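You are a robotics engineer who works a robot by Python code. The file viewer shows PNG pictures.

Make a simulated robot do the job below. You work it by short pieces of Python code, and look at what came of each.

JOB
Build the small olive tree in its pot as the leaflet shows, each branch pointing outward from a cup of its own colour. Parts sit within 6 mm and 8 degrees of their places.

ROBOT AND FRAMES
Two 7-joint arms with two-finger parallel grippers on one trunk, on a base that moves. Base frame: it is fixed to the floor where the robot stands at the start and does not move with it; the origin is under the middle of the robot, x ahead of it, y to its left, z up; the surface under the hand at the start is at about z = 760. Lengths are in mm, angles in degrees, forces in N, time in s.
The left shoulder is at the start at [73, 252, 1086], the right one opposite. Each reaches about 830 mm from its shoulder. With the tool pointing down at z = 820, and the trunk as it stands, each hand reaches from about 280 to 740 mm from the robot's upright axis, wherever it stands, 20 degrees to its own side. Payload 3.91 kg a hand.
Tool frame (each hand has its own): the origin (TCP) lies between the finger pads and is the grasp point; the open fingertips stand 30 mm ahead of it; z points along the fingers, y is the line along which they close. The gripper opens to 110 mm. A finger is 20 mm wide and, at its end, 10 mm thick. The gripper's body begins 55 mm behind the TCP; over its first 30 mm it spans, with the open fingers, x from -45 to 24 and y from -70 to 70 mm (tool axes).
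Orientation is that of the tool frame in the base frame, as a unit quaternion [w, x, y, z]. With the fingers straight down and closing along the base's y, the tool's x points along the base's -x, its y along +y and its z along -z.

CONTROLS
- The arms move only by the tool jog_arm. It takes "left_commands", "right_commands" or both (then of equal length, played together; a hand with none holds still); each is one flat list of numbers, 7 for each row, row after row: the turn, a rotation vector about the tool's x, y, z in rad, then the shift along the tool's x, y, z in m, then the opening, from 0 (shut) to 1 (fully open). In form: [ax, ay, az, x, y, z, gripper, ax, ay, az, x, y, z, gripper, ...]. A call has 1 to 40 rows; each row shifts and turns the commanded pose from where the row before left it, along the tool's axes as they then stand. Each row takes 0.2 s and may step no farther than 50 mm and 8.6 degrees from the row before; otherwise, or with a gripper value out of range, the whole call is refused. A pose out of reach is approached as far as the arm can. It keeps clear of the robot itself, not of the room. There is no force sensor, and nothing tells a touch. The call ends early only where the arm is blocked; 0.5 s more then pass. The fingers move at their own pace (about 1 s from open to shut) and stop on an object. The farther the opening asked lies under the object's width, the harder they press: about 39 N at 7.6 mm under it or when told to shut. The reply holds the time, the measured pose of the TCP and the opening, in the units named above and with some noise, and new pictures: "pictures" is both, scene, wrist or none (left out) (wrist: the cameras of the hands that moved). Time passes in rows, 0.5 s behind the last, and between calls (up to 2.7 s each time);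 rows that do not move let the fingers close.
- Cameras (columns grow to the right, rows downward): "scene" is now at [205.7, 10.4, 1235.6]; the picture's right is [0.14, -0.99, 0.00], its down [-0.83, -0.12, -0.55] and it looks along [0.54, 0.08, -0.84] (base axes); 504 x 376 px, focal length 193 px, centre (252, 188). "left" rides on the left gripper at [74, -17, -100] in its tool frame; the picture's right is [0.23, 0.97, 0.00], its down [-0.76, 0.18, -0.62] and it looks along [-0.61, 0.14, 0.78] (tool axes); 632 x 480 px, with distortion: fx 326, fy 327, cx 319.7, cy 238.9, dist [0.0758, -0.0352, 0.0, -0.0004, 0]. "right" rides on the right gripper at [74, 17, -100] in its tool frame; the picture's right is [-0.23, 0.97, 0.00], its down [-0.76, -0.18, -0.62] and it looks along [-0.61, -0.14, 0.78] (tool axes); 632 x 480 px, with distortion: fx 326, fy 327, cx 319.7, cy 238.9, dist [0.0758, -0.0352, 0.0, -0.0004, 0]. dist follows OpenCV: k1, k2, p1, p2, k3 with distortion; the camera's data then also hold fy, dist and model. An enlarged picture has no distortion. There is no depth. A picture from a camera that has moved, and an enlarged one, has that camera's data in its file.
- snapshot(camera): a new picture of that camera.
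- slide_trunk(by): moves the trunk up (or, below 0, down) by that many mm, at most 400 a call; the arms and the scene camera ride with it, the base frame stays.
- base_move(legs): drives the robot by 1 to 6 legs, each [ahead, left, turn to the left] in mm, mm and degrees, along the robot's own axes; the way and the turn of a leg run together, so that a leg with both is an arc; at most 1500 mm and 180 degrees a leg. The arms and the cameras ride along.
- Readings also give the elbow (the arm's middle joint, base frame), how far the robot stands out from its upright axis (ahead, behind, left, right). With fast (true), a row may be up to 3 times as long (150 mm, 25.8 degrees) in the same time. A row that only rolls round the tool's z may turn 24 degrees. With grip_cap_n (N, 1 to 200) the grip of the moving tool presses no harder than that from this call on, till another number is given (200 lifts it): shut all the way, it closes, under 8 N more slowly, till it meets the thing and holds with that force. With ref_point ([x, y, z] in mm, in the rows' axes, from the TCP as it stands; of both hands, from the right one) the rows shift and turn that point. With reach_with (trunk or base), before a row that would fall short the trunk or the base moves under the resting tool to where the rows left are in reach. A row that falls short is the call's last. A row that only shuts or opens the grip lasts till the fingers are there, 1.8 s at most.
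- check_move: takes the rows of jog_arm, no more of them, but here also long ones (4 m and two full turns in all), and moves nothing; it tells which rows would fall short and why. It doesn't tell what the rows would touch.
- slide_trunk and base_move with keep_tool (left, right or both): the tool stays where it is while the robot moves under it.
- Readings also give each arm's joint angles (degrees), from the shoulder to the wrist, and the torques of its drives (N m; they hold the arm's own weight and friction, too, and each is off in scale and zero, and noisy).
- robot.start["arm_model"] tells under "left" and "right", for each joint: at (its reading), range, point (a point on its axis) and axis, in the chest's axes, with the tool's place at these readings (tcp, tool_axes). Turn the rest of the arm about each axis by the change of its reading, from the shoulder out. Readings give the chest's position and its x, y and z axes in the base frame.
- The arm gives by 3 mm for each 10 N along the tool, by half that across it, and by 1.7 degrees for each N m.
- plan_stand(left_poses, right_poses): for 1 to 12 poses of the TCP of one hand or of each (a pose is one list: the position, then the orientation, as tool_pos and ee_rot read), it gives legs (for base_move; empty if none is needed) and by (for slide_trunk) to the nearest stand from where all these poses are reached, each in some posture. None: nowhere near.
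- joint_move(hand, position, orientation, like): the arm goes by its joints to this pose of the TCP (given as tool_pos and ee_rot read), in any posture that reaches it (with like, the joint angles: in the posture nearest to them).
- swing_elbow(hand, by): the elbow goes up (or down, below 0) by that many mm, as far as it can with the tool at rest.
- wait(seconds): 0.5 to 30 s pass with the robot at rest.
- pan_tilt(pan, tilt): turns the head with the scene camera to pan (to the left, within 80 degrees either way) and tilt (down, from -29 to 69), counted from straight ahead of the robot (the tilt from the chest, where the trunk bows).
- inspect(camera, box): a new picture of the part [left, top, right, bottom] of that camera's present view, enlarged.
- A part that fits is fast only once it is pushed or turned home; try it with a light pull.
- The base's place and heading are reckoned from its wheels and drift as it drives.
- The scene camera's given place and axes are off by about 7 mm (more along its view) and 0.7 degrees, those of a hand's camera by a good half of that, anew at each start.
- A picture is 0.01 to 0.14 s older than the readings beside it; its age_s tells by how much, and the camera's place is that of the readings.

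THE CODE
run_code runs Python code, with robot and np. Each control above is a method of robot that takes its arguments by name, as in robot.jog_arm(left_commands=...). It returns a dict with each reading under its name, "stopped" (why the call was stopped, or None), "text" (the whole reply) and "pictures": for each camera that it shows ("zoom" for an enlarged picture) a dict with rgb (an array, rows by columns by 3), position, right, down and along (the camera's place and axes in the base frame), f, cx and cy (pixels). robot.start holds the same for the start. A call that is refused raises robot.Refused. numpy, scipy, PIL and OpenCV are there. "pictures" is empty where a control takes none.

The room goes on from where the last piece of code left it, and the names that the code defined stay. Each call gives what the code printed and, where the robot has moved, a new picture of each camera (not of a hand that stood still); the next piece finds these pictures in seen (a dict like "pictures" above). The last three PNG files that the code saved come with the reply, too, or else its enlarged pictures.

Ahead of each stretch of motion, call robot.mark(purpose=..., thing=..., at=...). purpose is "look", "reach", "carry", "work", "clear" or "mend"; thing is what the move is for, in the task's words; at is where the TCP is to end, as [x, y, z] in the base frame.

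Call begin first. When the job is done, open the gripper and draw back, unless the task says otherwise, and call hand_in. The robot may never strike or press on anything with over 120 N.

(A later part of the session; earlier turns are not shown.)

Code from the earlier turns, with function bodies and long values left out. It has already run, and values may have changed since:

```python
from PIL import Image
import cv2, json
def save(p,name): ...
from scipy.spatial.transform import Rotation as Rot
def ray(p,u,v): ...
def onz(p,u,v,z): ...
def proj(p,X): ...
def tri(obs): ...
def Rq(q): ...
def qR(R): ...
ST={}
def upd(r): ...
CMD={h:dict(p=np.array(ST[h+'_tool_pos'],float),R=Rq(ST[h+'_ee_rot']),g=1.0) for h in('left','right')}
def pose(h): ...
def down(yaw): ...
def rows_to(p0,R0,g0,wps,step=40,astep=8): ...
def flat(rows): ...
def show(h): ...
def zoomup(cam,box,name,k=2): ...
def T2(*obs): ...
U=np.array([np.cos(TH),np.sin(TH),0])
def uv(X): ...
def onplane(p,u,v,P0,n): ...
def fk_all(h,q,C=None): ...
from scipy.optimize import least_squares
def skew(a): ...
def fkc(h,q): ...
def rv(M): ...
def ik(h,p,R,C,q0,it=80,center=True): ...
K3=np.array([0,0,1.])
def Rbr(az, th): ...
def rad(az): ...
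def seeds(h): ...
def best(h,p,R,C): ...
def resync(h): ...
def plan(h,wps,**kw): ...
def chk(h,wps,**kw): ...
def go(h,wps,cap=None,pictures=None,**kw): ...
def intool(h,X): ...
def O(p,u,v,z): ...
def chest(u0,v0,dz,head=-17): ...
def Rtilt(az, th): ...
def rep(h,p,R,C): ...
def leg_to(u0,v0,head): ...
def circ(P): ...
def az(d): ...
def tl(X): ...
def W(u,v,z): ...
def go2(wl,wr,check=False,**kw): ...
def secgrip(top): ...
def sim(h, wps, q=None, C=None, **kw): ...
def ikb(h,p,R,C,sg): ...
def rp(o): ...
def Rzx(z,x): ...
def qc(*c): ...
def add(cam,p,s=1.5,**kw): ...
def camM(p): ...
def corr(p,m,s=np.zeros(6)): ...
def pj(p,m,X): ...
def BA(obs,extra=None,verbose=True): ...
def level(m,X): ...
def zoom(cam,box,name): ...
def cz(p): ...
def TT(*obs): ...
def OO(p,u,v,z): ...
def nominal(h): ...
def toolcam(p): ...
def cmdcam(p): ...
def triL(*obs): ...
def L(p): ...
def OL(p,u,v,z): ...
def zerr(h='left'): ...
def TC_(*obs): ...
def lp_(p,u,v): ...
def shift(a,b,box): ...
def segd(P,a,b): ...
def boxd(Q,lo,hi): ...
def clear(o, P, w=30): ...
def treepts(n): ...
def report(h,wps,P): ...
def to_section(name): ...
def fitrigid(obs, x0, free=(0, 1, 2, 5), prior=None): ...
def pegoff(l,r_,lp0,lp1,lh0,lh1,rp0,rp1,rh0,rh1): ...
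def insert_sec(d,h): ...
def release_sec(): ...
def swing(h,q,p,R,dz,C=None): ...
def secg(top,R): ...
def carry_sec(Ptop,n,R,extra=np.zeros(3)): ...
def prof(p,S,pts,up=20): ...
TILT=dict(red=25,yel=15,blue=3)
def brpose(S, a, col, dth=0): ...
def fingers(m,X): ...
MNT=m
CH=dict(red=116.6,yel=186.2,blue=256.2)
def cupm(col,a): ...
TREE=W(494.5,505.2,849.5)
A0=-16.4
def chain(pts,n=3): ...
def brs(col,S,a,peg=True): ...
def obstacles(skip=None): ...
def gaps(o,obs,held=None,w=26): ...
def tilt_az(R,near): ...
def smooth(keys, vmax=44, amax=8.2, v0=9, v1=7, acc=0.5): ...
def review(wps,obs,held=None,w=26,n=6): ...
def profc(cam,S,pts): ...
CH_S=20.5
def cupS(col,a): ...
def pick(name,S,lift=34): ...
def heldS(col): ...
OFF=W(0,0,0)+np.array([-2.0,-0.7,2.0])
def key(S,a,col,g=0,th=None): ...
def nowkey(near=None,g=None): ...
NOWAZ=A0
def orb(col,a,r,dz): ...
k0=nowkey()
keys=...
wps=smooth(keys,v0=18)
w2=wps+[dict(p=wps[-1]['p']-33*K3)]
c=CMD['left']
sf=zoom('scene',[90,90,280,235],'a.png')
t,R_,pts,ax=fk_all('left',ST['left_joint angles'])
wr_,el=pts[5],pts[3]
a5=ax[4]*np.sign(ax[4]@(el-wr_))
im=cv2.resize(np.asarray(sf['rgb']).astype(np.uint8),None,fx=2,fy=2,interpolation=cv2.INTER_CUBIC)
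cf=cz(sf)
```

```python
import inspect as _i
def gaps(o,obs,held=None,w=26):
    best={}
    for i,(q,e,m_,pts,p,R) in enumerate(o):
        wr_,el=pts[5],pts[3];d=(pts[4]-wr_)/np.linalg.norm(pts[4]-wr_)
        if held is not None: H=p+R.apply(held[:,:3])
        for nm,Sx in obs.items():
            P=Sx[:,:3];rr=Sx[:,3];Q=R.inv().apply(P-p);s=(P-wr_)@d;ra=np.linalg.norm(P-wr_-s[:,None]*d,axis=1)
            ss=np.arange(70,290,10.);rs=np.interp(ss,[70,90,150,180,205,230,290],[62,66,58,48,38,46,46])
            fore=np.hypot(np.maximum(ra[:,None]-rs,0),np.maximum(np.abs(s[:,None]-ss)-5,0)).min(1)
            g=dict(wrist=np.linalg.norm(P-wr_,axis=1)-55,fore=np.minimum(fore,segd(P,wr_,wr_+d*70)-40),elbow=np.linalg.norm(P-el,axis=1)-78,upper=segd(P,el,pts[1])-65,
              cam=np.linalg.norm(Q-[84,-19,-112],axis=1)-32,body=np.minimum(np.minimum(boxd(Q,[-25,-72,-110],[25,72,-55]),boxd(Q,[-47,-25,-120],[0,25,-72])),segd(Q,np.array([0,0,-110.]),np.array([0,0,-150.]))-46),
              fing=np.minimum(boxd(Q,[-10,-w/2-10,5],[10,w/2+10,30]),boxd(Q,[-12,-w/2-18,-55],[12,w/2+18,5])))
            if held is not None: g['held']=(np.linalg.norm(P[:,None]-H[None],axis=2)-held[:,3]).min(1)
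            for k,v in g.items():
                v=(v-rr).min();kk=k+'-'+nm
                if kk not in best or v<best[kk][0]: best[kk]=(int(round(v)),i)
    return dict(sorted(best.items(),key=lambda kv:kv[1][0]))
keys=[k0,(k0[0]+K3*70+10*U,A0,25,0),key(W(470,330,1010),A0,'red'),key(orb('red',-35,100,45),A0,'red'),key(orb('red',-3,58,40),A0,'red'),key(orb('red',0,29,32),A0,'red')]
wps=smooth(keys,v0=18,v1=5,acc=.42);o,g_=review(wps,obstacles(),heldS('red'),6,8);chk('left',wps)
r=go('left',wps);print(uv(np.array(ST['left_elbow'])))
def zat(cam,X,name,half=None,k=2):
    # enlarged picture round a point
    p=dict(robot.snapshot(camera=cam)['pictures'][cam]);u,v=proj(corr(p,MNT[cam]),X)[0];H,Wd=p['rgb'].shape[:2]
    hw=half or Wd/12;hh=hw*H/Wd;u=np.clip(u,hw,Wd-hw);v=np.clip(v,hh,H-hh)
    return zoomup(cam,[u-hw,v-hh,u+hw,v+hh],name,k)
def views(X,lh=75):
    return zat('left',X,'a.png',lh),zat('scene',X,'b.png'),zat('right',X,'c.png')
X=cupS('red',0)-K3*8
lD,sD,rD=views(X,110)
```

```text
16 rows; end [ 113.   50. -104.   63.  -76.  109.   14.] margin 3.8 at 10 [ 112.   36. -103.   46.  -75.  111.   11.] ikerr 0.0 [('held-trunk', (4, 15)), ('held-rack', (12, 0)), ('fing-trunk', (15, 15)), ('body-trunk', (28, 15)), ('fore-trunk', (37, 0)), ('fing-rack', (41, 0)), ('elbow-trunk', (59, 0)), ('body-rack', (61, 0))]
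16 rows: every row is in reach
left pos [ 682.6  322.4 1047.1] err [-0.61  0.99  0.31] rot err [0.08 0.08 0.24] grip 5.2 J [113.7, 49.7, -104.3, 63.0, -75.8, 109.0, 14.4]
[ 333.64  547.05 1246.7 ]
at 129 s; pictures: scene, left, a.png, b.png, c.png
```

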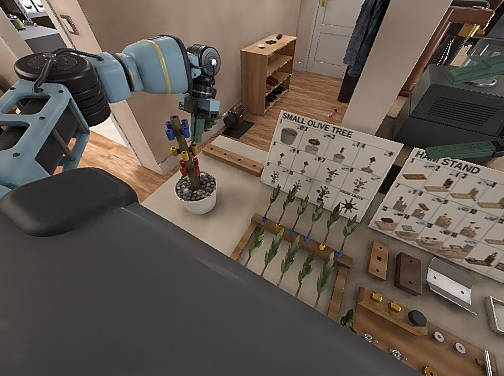

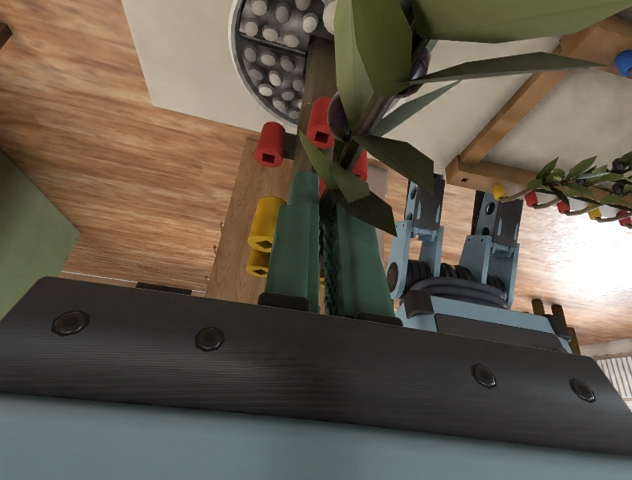

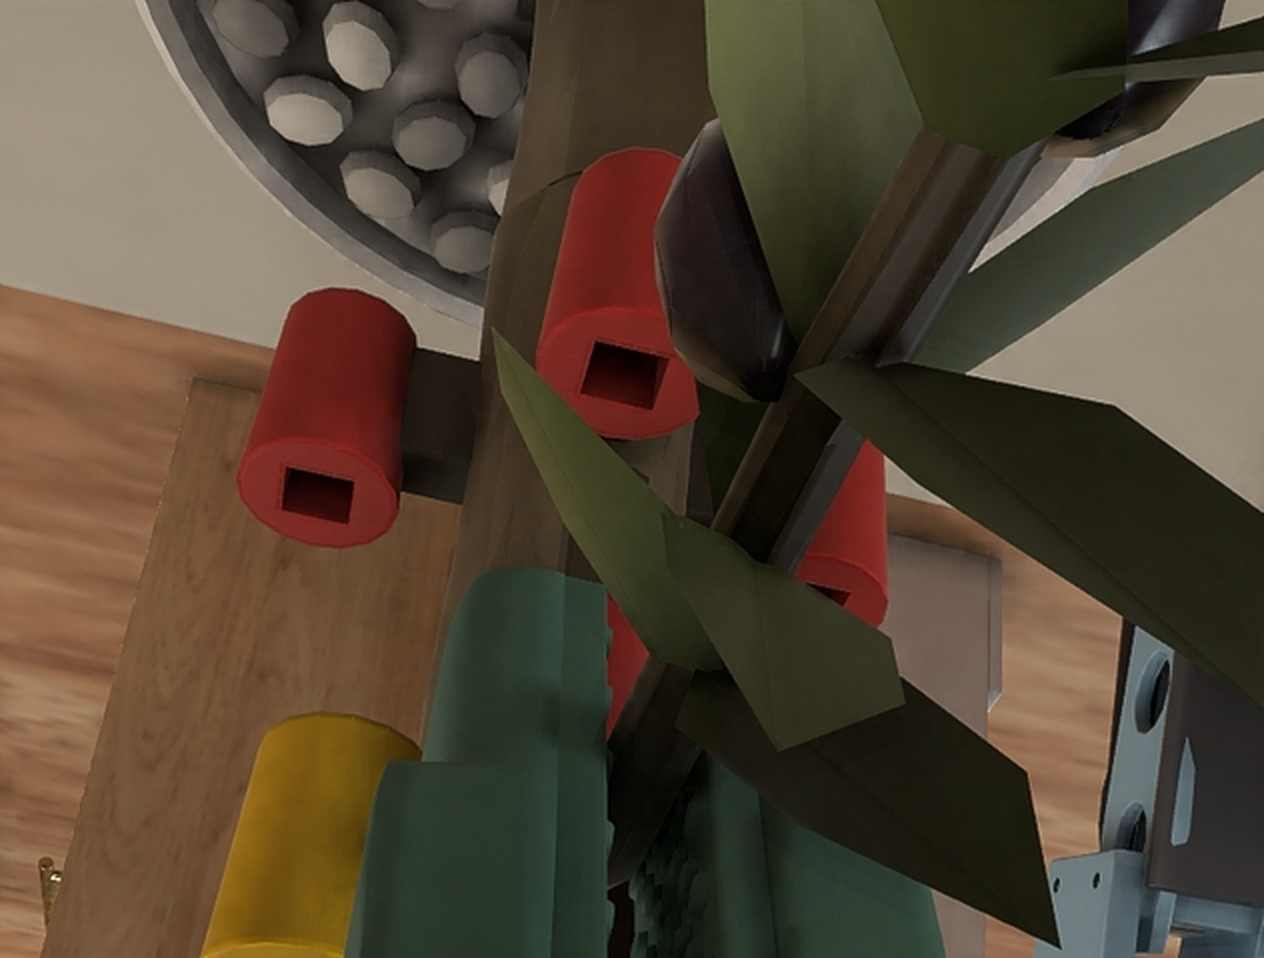

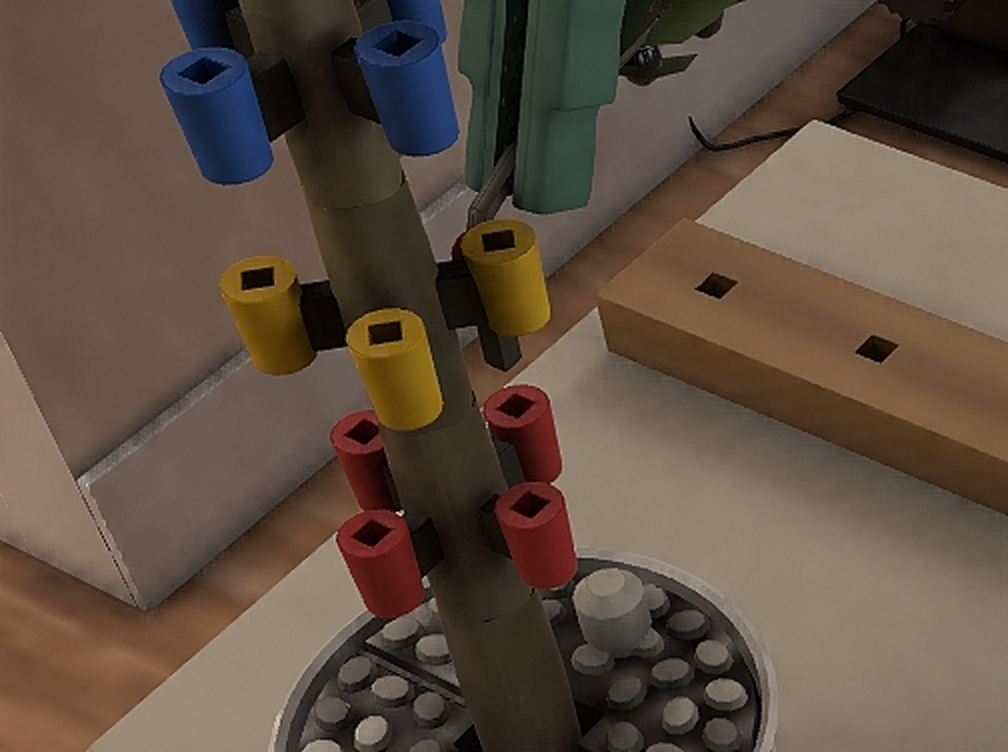

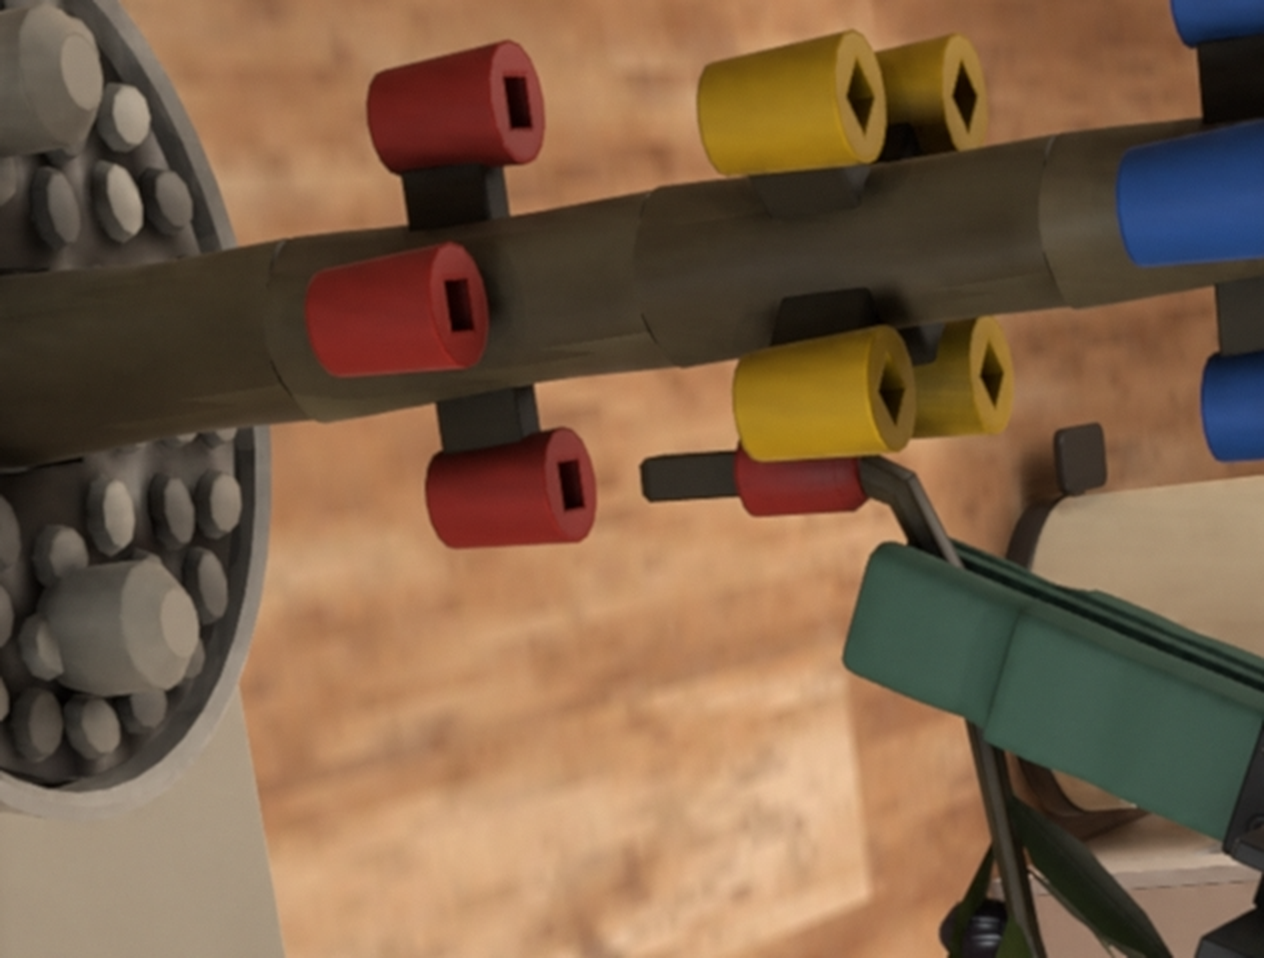

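```python
PW=3.35;PL=16.6   # half width of the peg; its length to the chamfer
def relfit(a,cups,pts,lines=(),X0=None,ptilt=3.0):
    # cups: (picture,u,v) of the cup's hole. pts: (picture,(r,t,z),u,v) on the branch, z from the sleeve's foot. lines: (picture,u,v) on the peg's axis
    cams={id(p):L(p) for p,_,_ in cups}
    A=np.eye(3)*0.02;b=A@X0
    for p,u,v in cups:
        o,d=ray(cams[id(p)],u/2,v/2);M=np.eye(3)-np.outer(d,d);A=A+M;b=b+M@o
    H=np.linalg.solve(A,b)
    for p,u,v in cups:
        cam=dict(cams[id(p)]);o,d=ray(cam,u/2,v/2);cam['position']=o+(np.eye(3)-np.outer(d,d))@(H-o);cams[id(p)]=cam
    er,et=rad(a),rad(a+90)
    def model(x,m): return H+x[0]*er+x[1]*et+x[2]*K3+(Rot.from_rotvec(np.radians(x[3]*et+x[4]*er))*Rot.from_euler('z',a+x[5],degrees=True)).apply(np.array(m,float)+[0,0,PL])
    def f(x):
        e=[]
        for p,m,u,v in pts: e+=list((proj(cams[id(p)],model(x,m))[0]*2-[u,v])/(2.5 if p['cam']=='left' else 1.2))
        for p,u,v in lines:
            q0,q1=proj(cams[id(p)],[model(x,(0,0,-PL)),model(x,(0,0,20))])*2;n=(q1-q0)[::-1]*[1,-1];n/=np.linalg.norm(n);e.append(n@([u,v]-q0)/(2.5 if p['cam']=='left' else 1.0))
        return np.r_[e,x[3]/ptilt,x[4]/ptilt,x[5]/1.5]
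    r_=least_squares(f,[0,0,12,0,0,0]);x=r_.x;sd=np.sqrt(np.diag(np.linalg.inv(r_.jac.T@r_.jac)))
    print('cup',uv(H),'| peg out %.2f side %.2f up %.2f | lean out %.1f side %.1f yaw %.1f'%tuple(x),'sd',sd,'res',np.round(r_.fun[:-3],1));return x,H
x,H=relfit(A0,[(lD,*qc((594,337),(671,358),(657,412),(580,392))),(sD,517.5,405),(rD,570,485)],
 [(rD,(-PW,-PW,-PL),650,457),(rD,(PW,-PW,-PL),648,501),(sD,(-PW,-PW,-PL),506,372),(sD,(-PW,PW,-PL),484,362),(sD,(PW,-PW,-PL),522,358),(lD,(PW,-PW,-PL),648,478)],
 [(rD,739.5,473),(rD,858,463.5),(sD,497,330),(sD,480,232)],cupS('red',0)-CH_S*K3)
o=sim('left',[dict(p=CMD['left']['p']-33*K3)]);print(gaps(o,{'trunk':obstacles()['trunk']},None,6))
```

```text
cup [524.42 506.77 965.46] | peg out 0.39 side 0.67 up 16.24 | lean out 2.6 side 3.0 yaw -0.7 sd [0.12 0.17 0.14 0.31 0.61 1.26] res [-4.1 -0.3  1.  -0.7 -0.9 -2.3  1.4 -1.6 -0.5 -1.5 -0.6  0.1 -1.3  0.9  1.2 -0.7]
{'body-trunk': (14, 0), 'fore-trunk': (16, 0), 'fing-trunk': (22, 0), 'wrist-trunk': (80, 0), 'elbow-trunk': (100, 0), 'upper-trunk': (113, 0), 'cam-trunk': (119, 0)}
at 129 s; pictures: none, as the robot has not moved
```

```python
def crop(p,cx,cy,hw,hh,name,k=4,gain=1.0):
    # cx.. in doubled pixels; ticks every 20
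    im=Image.fromarray(np.clip(np.asarray(p['rgb']).astype(float)*gain,0,255).astype(np.uint8))
    x0,y0=(cx-hw)//20*20,(cy-hh)//20*20;w,h=2*hw,2*hh
    o=np.array(im.transform((w*k,h*k),Image.EXTENT,(x0/2,y0/2,(x0+w)/2,(y0+h)/2),Image.BICUBIC))
    for x_ in range(0,w,20):
        cv2.line(o,(x_*k,0),(x_*k,10),(0,255,255),1);cv2.putText(o,str(x0+x_),(x_*k+2,22),0,.42,(0,255,255),1)
        for y_ in range(0,h,20): cv2.circle(o,(x_*k,y_*k),1,(0,255,255),-1)
    for y_ in range(20,h,20): cv2.putText(o,str(y0+y_),(2,y_*k+4),0,.42,(0,255,255),1)
    Image.fromarray(o).save(name)
crop(rD,720,480,180,80,'a.png',3,1.4);crop(sD,500,320,80,120,'b.png',4,1.6)
cr=cz(rD);q=proj(cr,[H,H+K3*40])*2;print(q,(q[1,1]-q[0,1])/(q[1,0]-q[0,0]))
q=proj(cz(sD),[H,H+K3*40])*2;print(q,(q[1,0]-q[0,0])/(q[1,1]-q[0,1]))
```

```text
[[568.25 492.39]
 [780.68 466.86]] -0.12019243376737447
[[516.24 406.49]
 [483.4  291.75]] 0.2862689007704187
at 129 s; pictures: a.png, b.png
```

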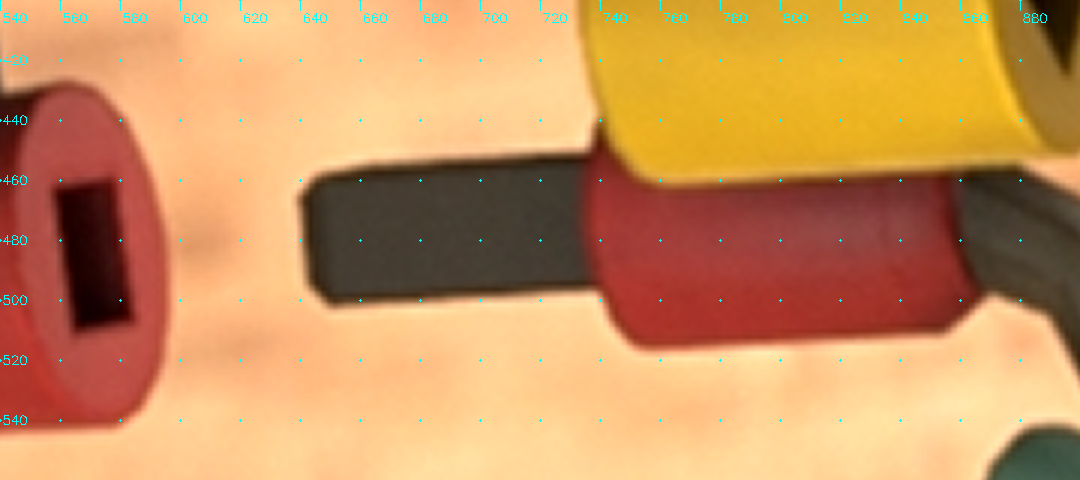

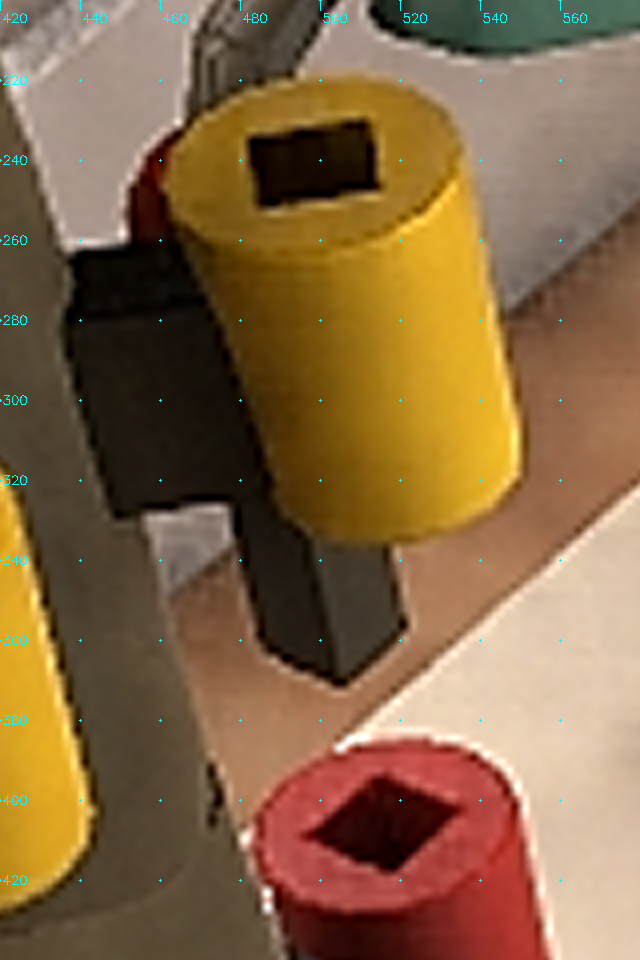

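```python
rE=zat('right',TREE+K3*290+45*U,'a.png',95)
sE=zat('scene',TREE+K3*290+25*U,'b.png',70)
```

```text
at 129 s; pictures: a.png, b.png
```

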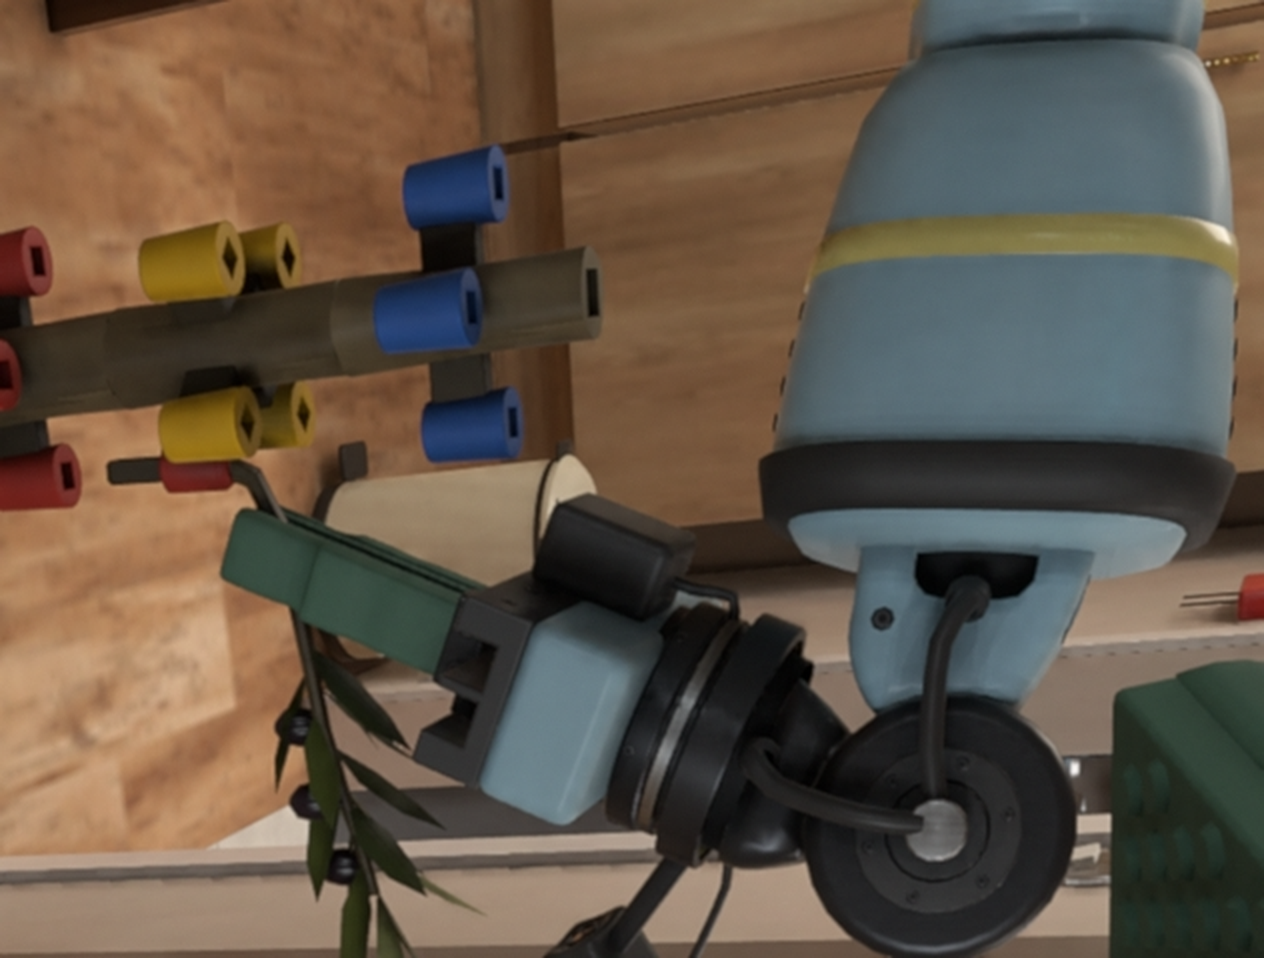

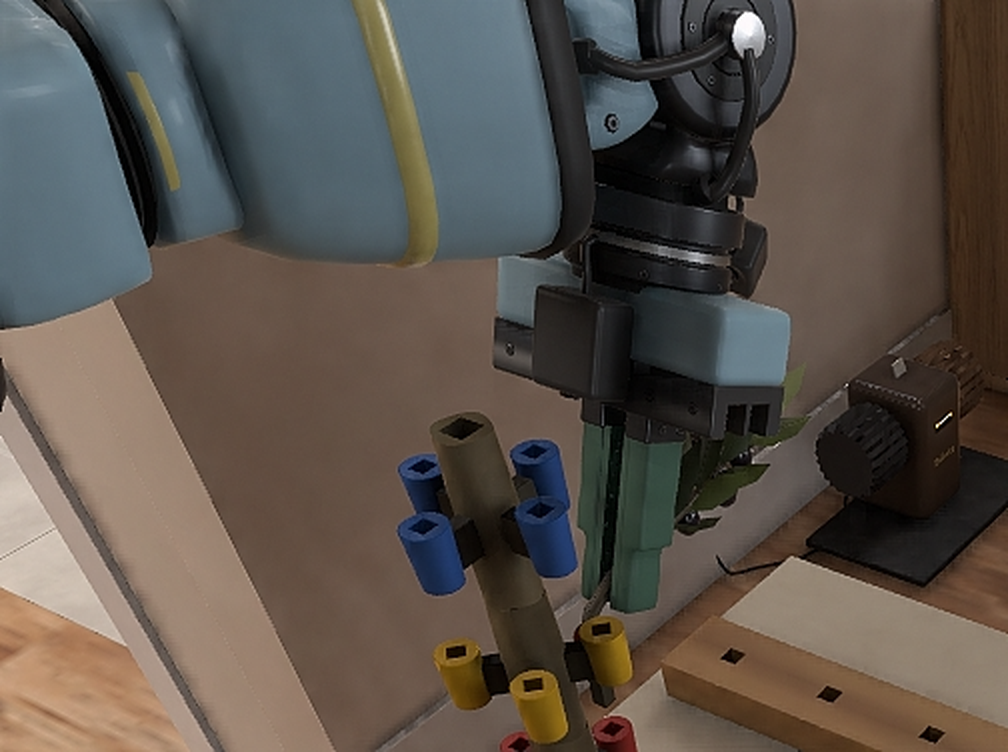

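```python
import inspect as _i, time
X=cupS('red',0)-K3*CH_S
print(X,uv(X))
va=views(X+K3*12)
```

```text
[648.42 330.36 966.1 ] [523.5 505.5 966.1]
at 129 s; pictures: a.png, b.png, c.png
```

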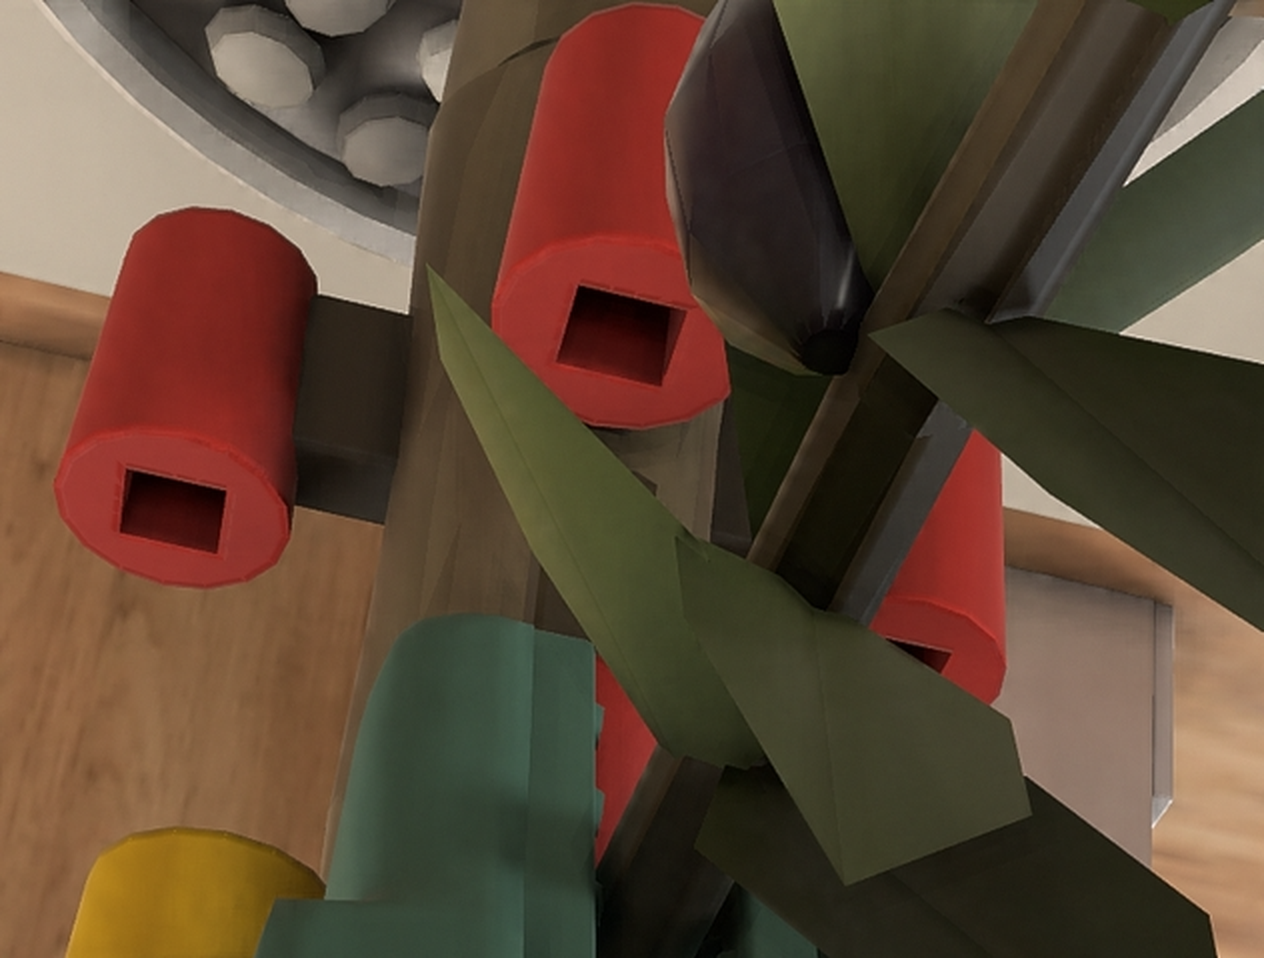

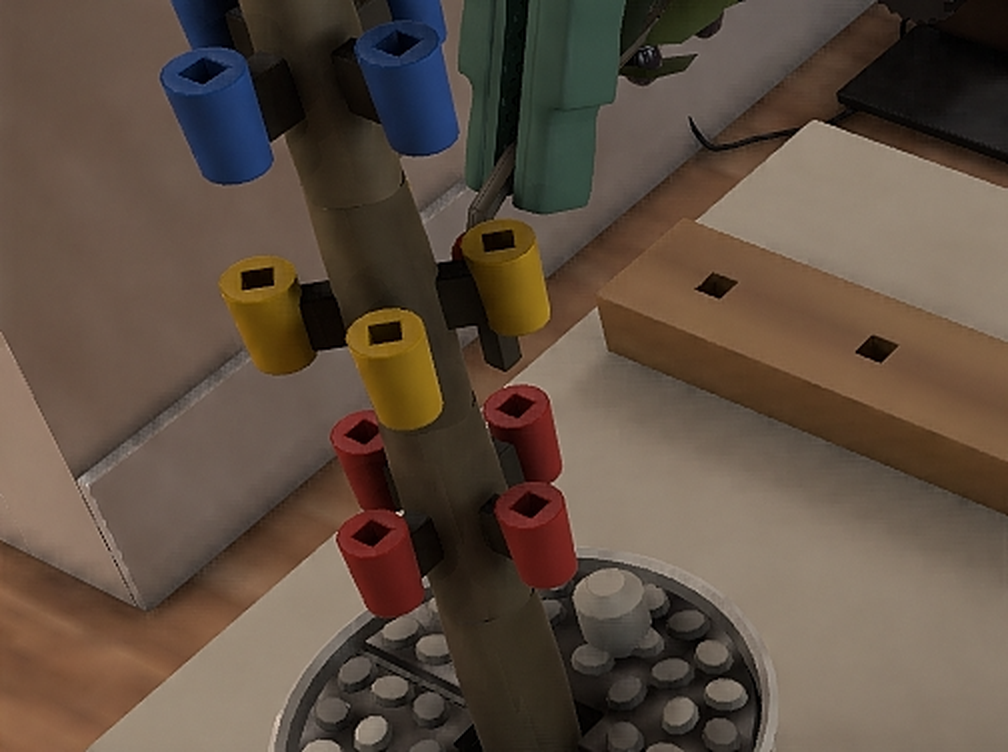

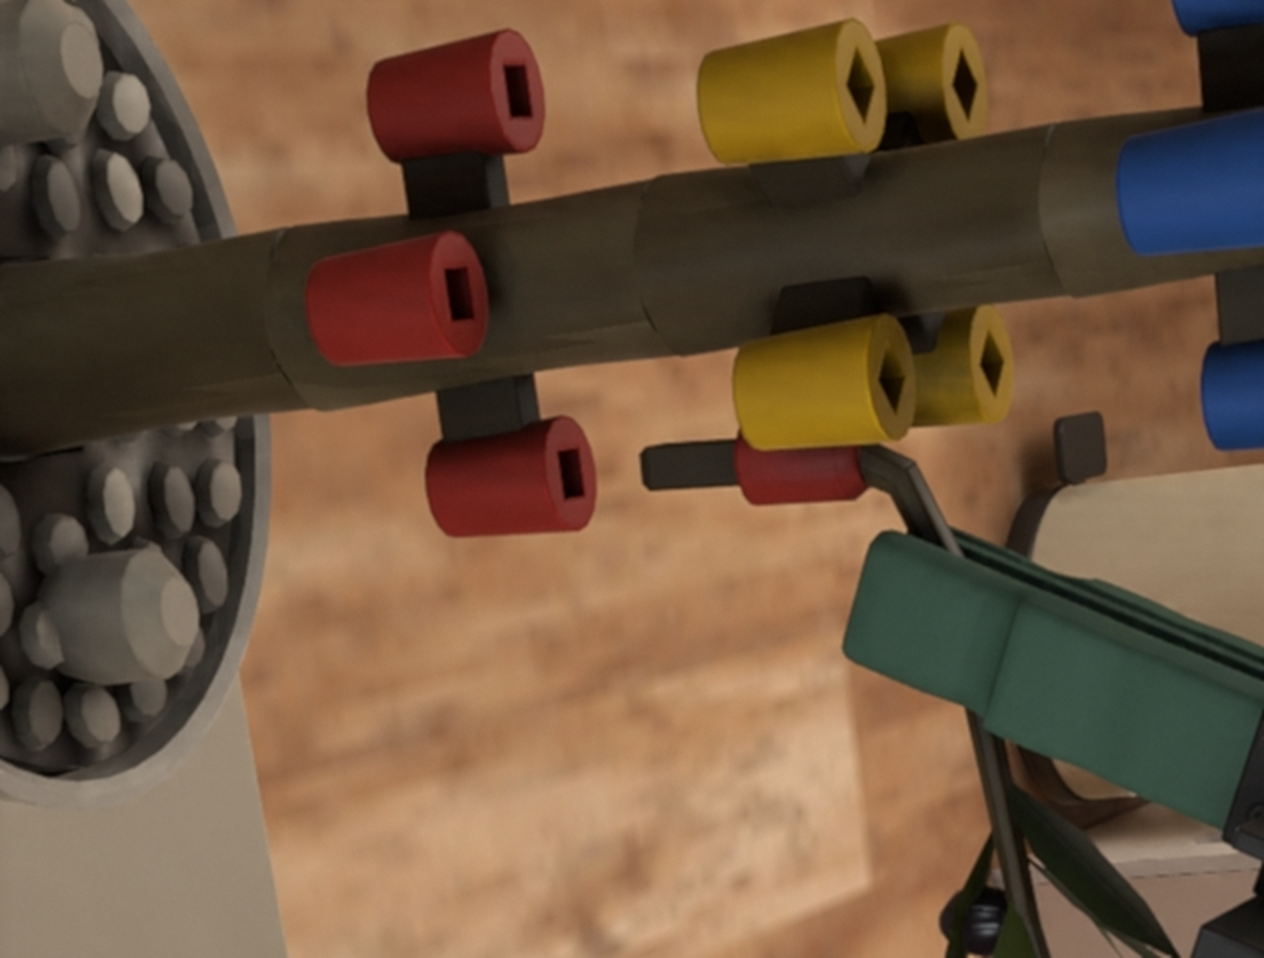

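```python
def adj(a,tip,out=0,side=0,dz=0,lo=0,ls=0,yaw=0):
    # commanded pose after shifting the peg's tip and turning about it (corrections, not errors)
    c=CMD['left'];er,et=rad(a),rad(a+90);Q=Rot.from_rotvec(np.radians(lo*et+ls*er+yaw*K3))
    return tip+Q.apply(c['p']-tip)+out*er+side*et+dz*K3,Q*c['R']
tip=cupS('red',0)-K3*CH_S+K3*15-OFF
p1,R1=adj(A0,tip,-0.4,-0.5,-10,lo=-1.5)
go('left',[dict(p=p1,R=R1,step=6),dict(p=p1-K3*10.5,step=4)])
print(zerr())
va=views(X+K3*12)
```

```text
left pos [ 679.6  320.7 1027.7] err [-1.37 -0.85  0.54] rot err [0.06 0.16 0.19] grip 5.2 J [112.0, 51.2, -104.2, 65.9, -76.6, 105.5, 15.6]
0.539271718316968
at 130 s; pictures: scene, left, a.png, b.png, c.png
```

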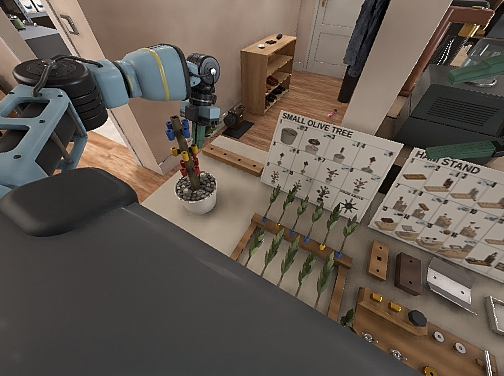

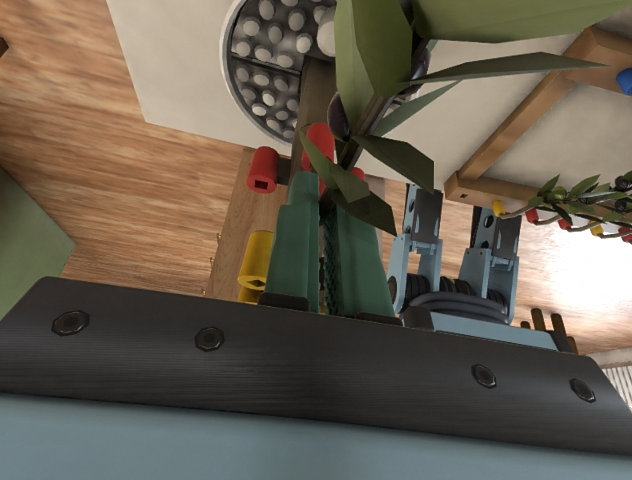

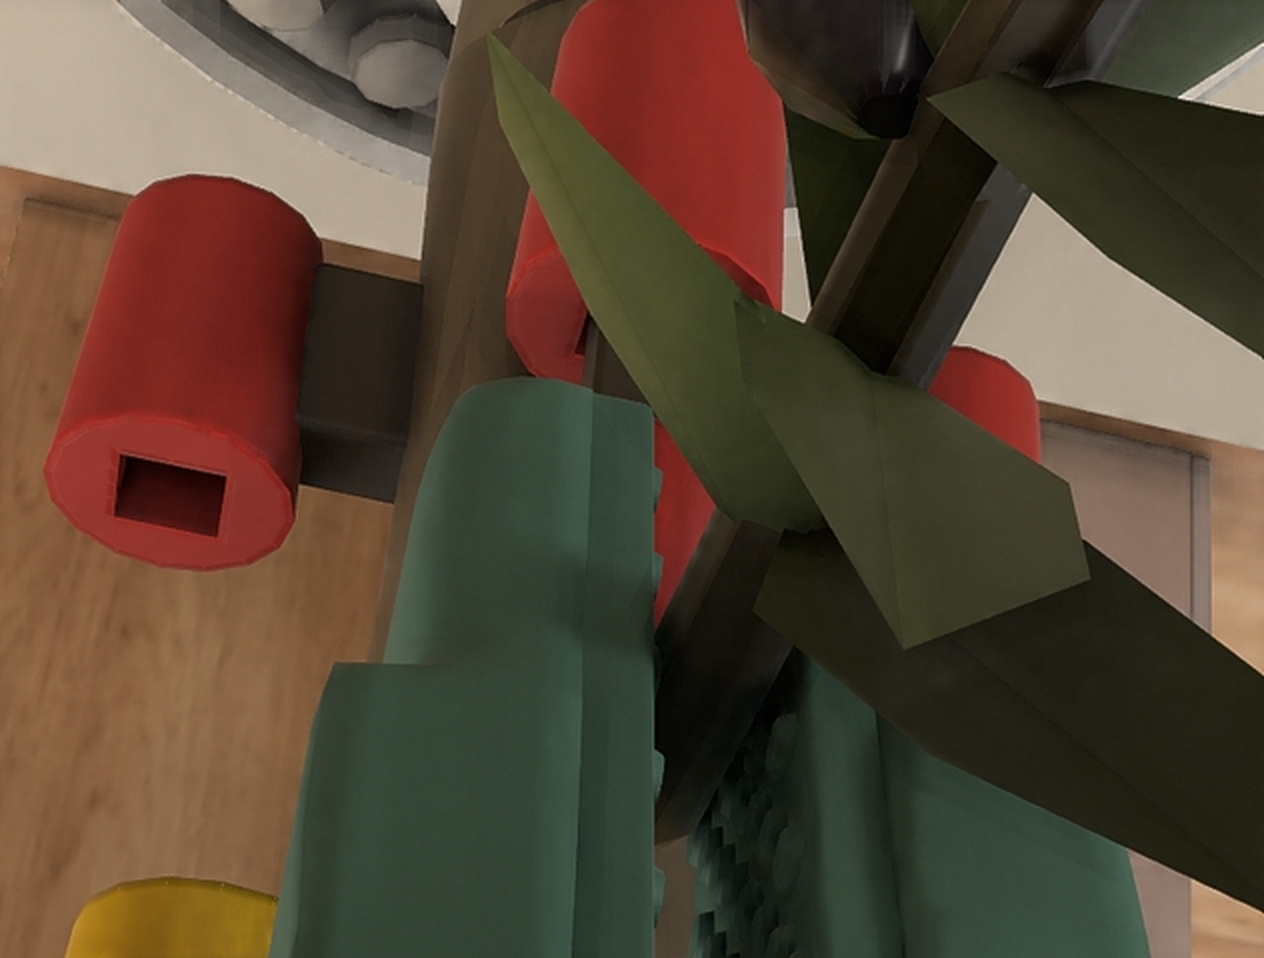

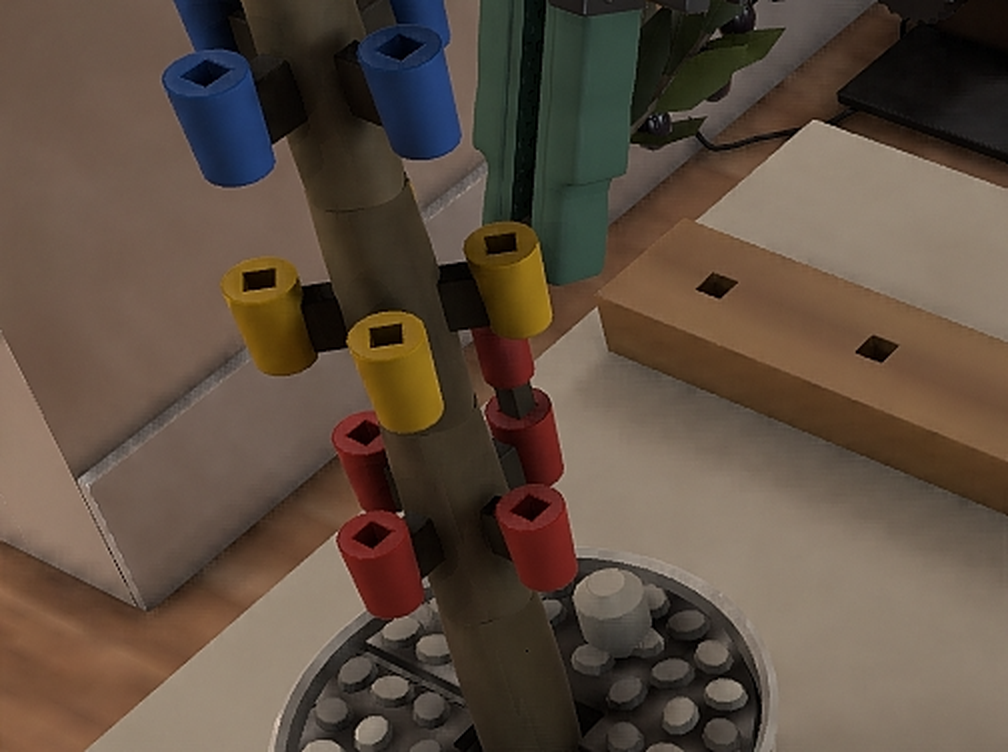

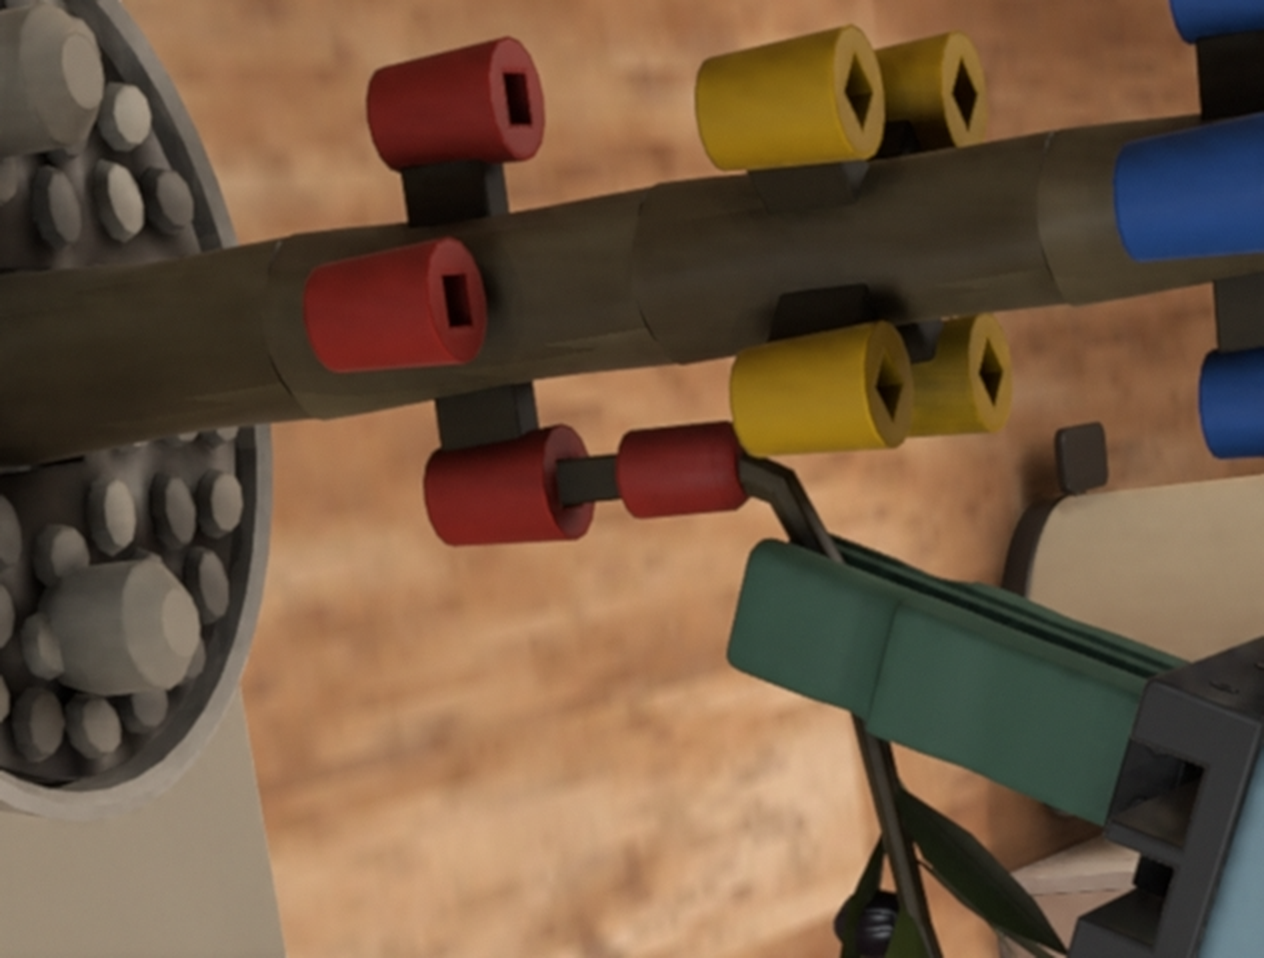

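```python
c=CMD['left'];go('left',[dict(p=c['p']-K3*10,step=5),dict(p=c['p']-K3*13.3,step=3.3)])
print(zerr())
va=views(X+K3*12)
```

```text
left pos [ 679.3  321.1 1015.4] err [-1.67 -0.45  1.54] rot err [0.06 0.16 0.19] grip 5.2 J [110.5, 50.9, -104.3, 65.3, -76.9, 104.2, 15.1]
1.5392717183168543
at 131 s; pictures: scene, left, a.png, b.png, c.png
```

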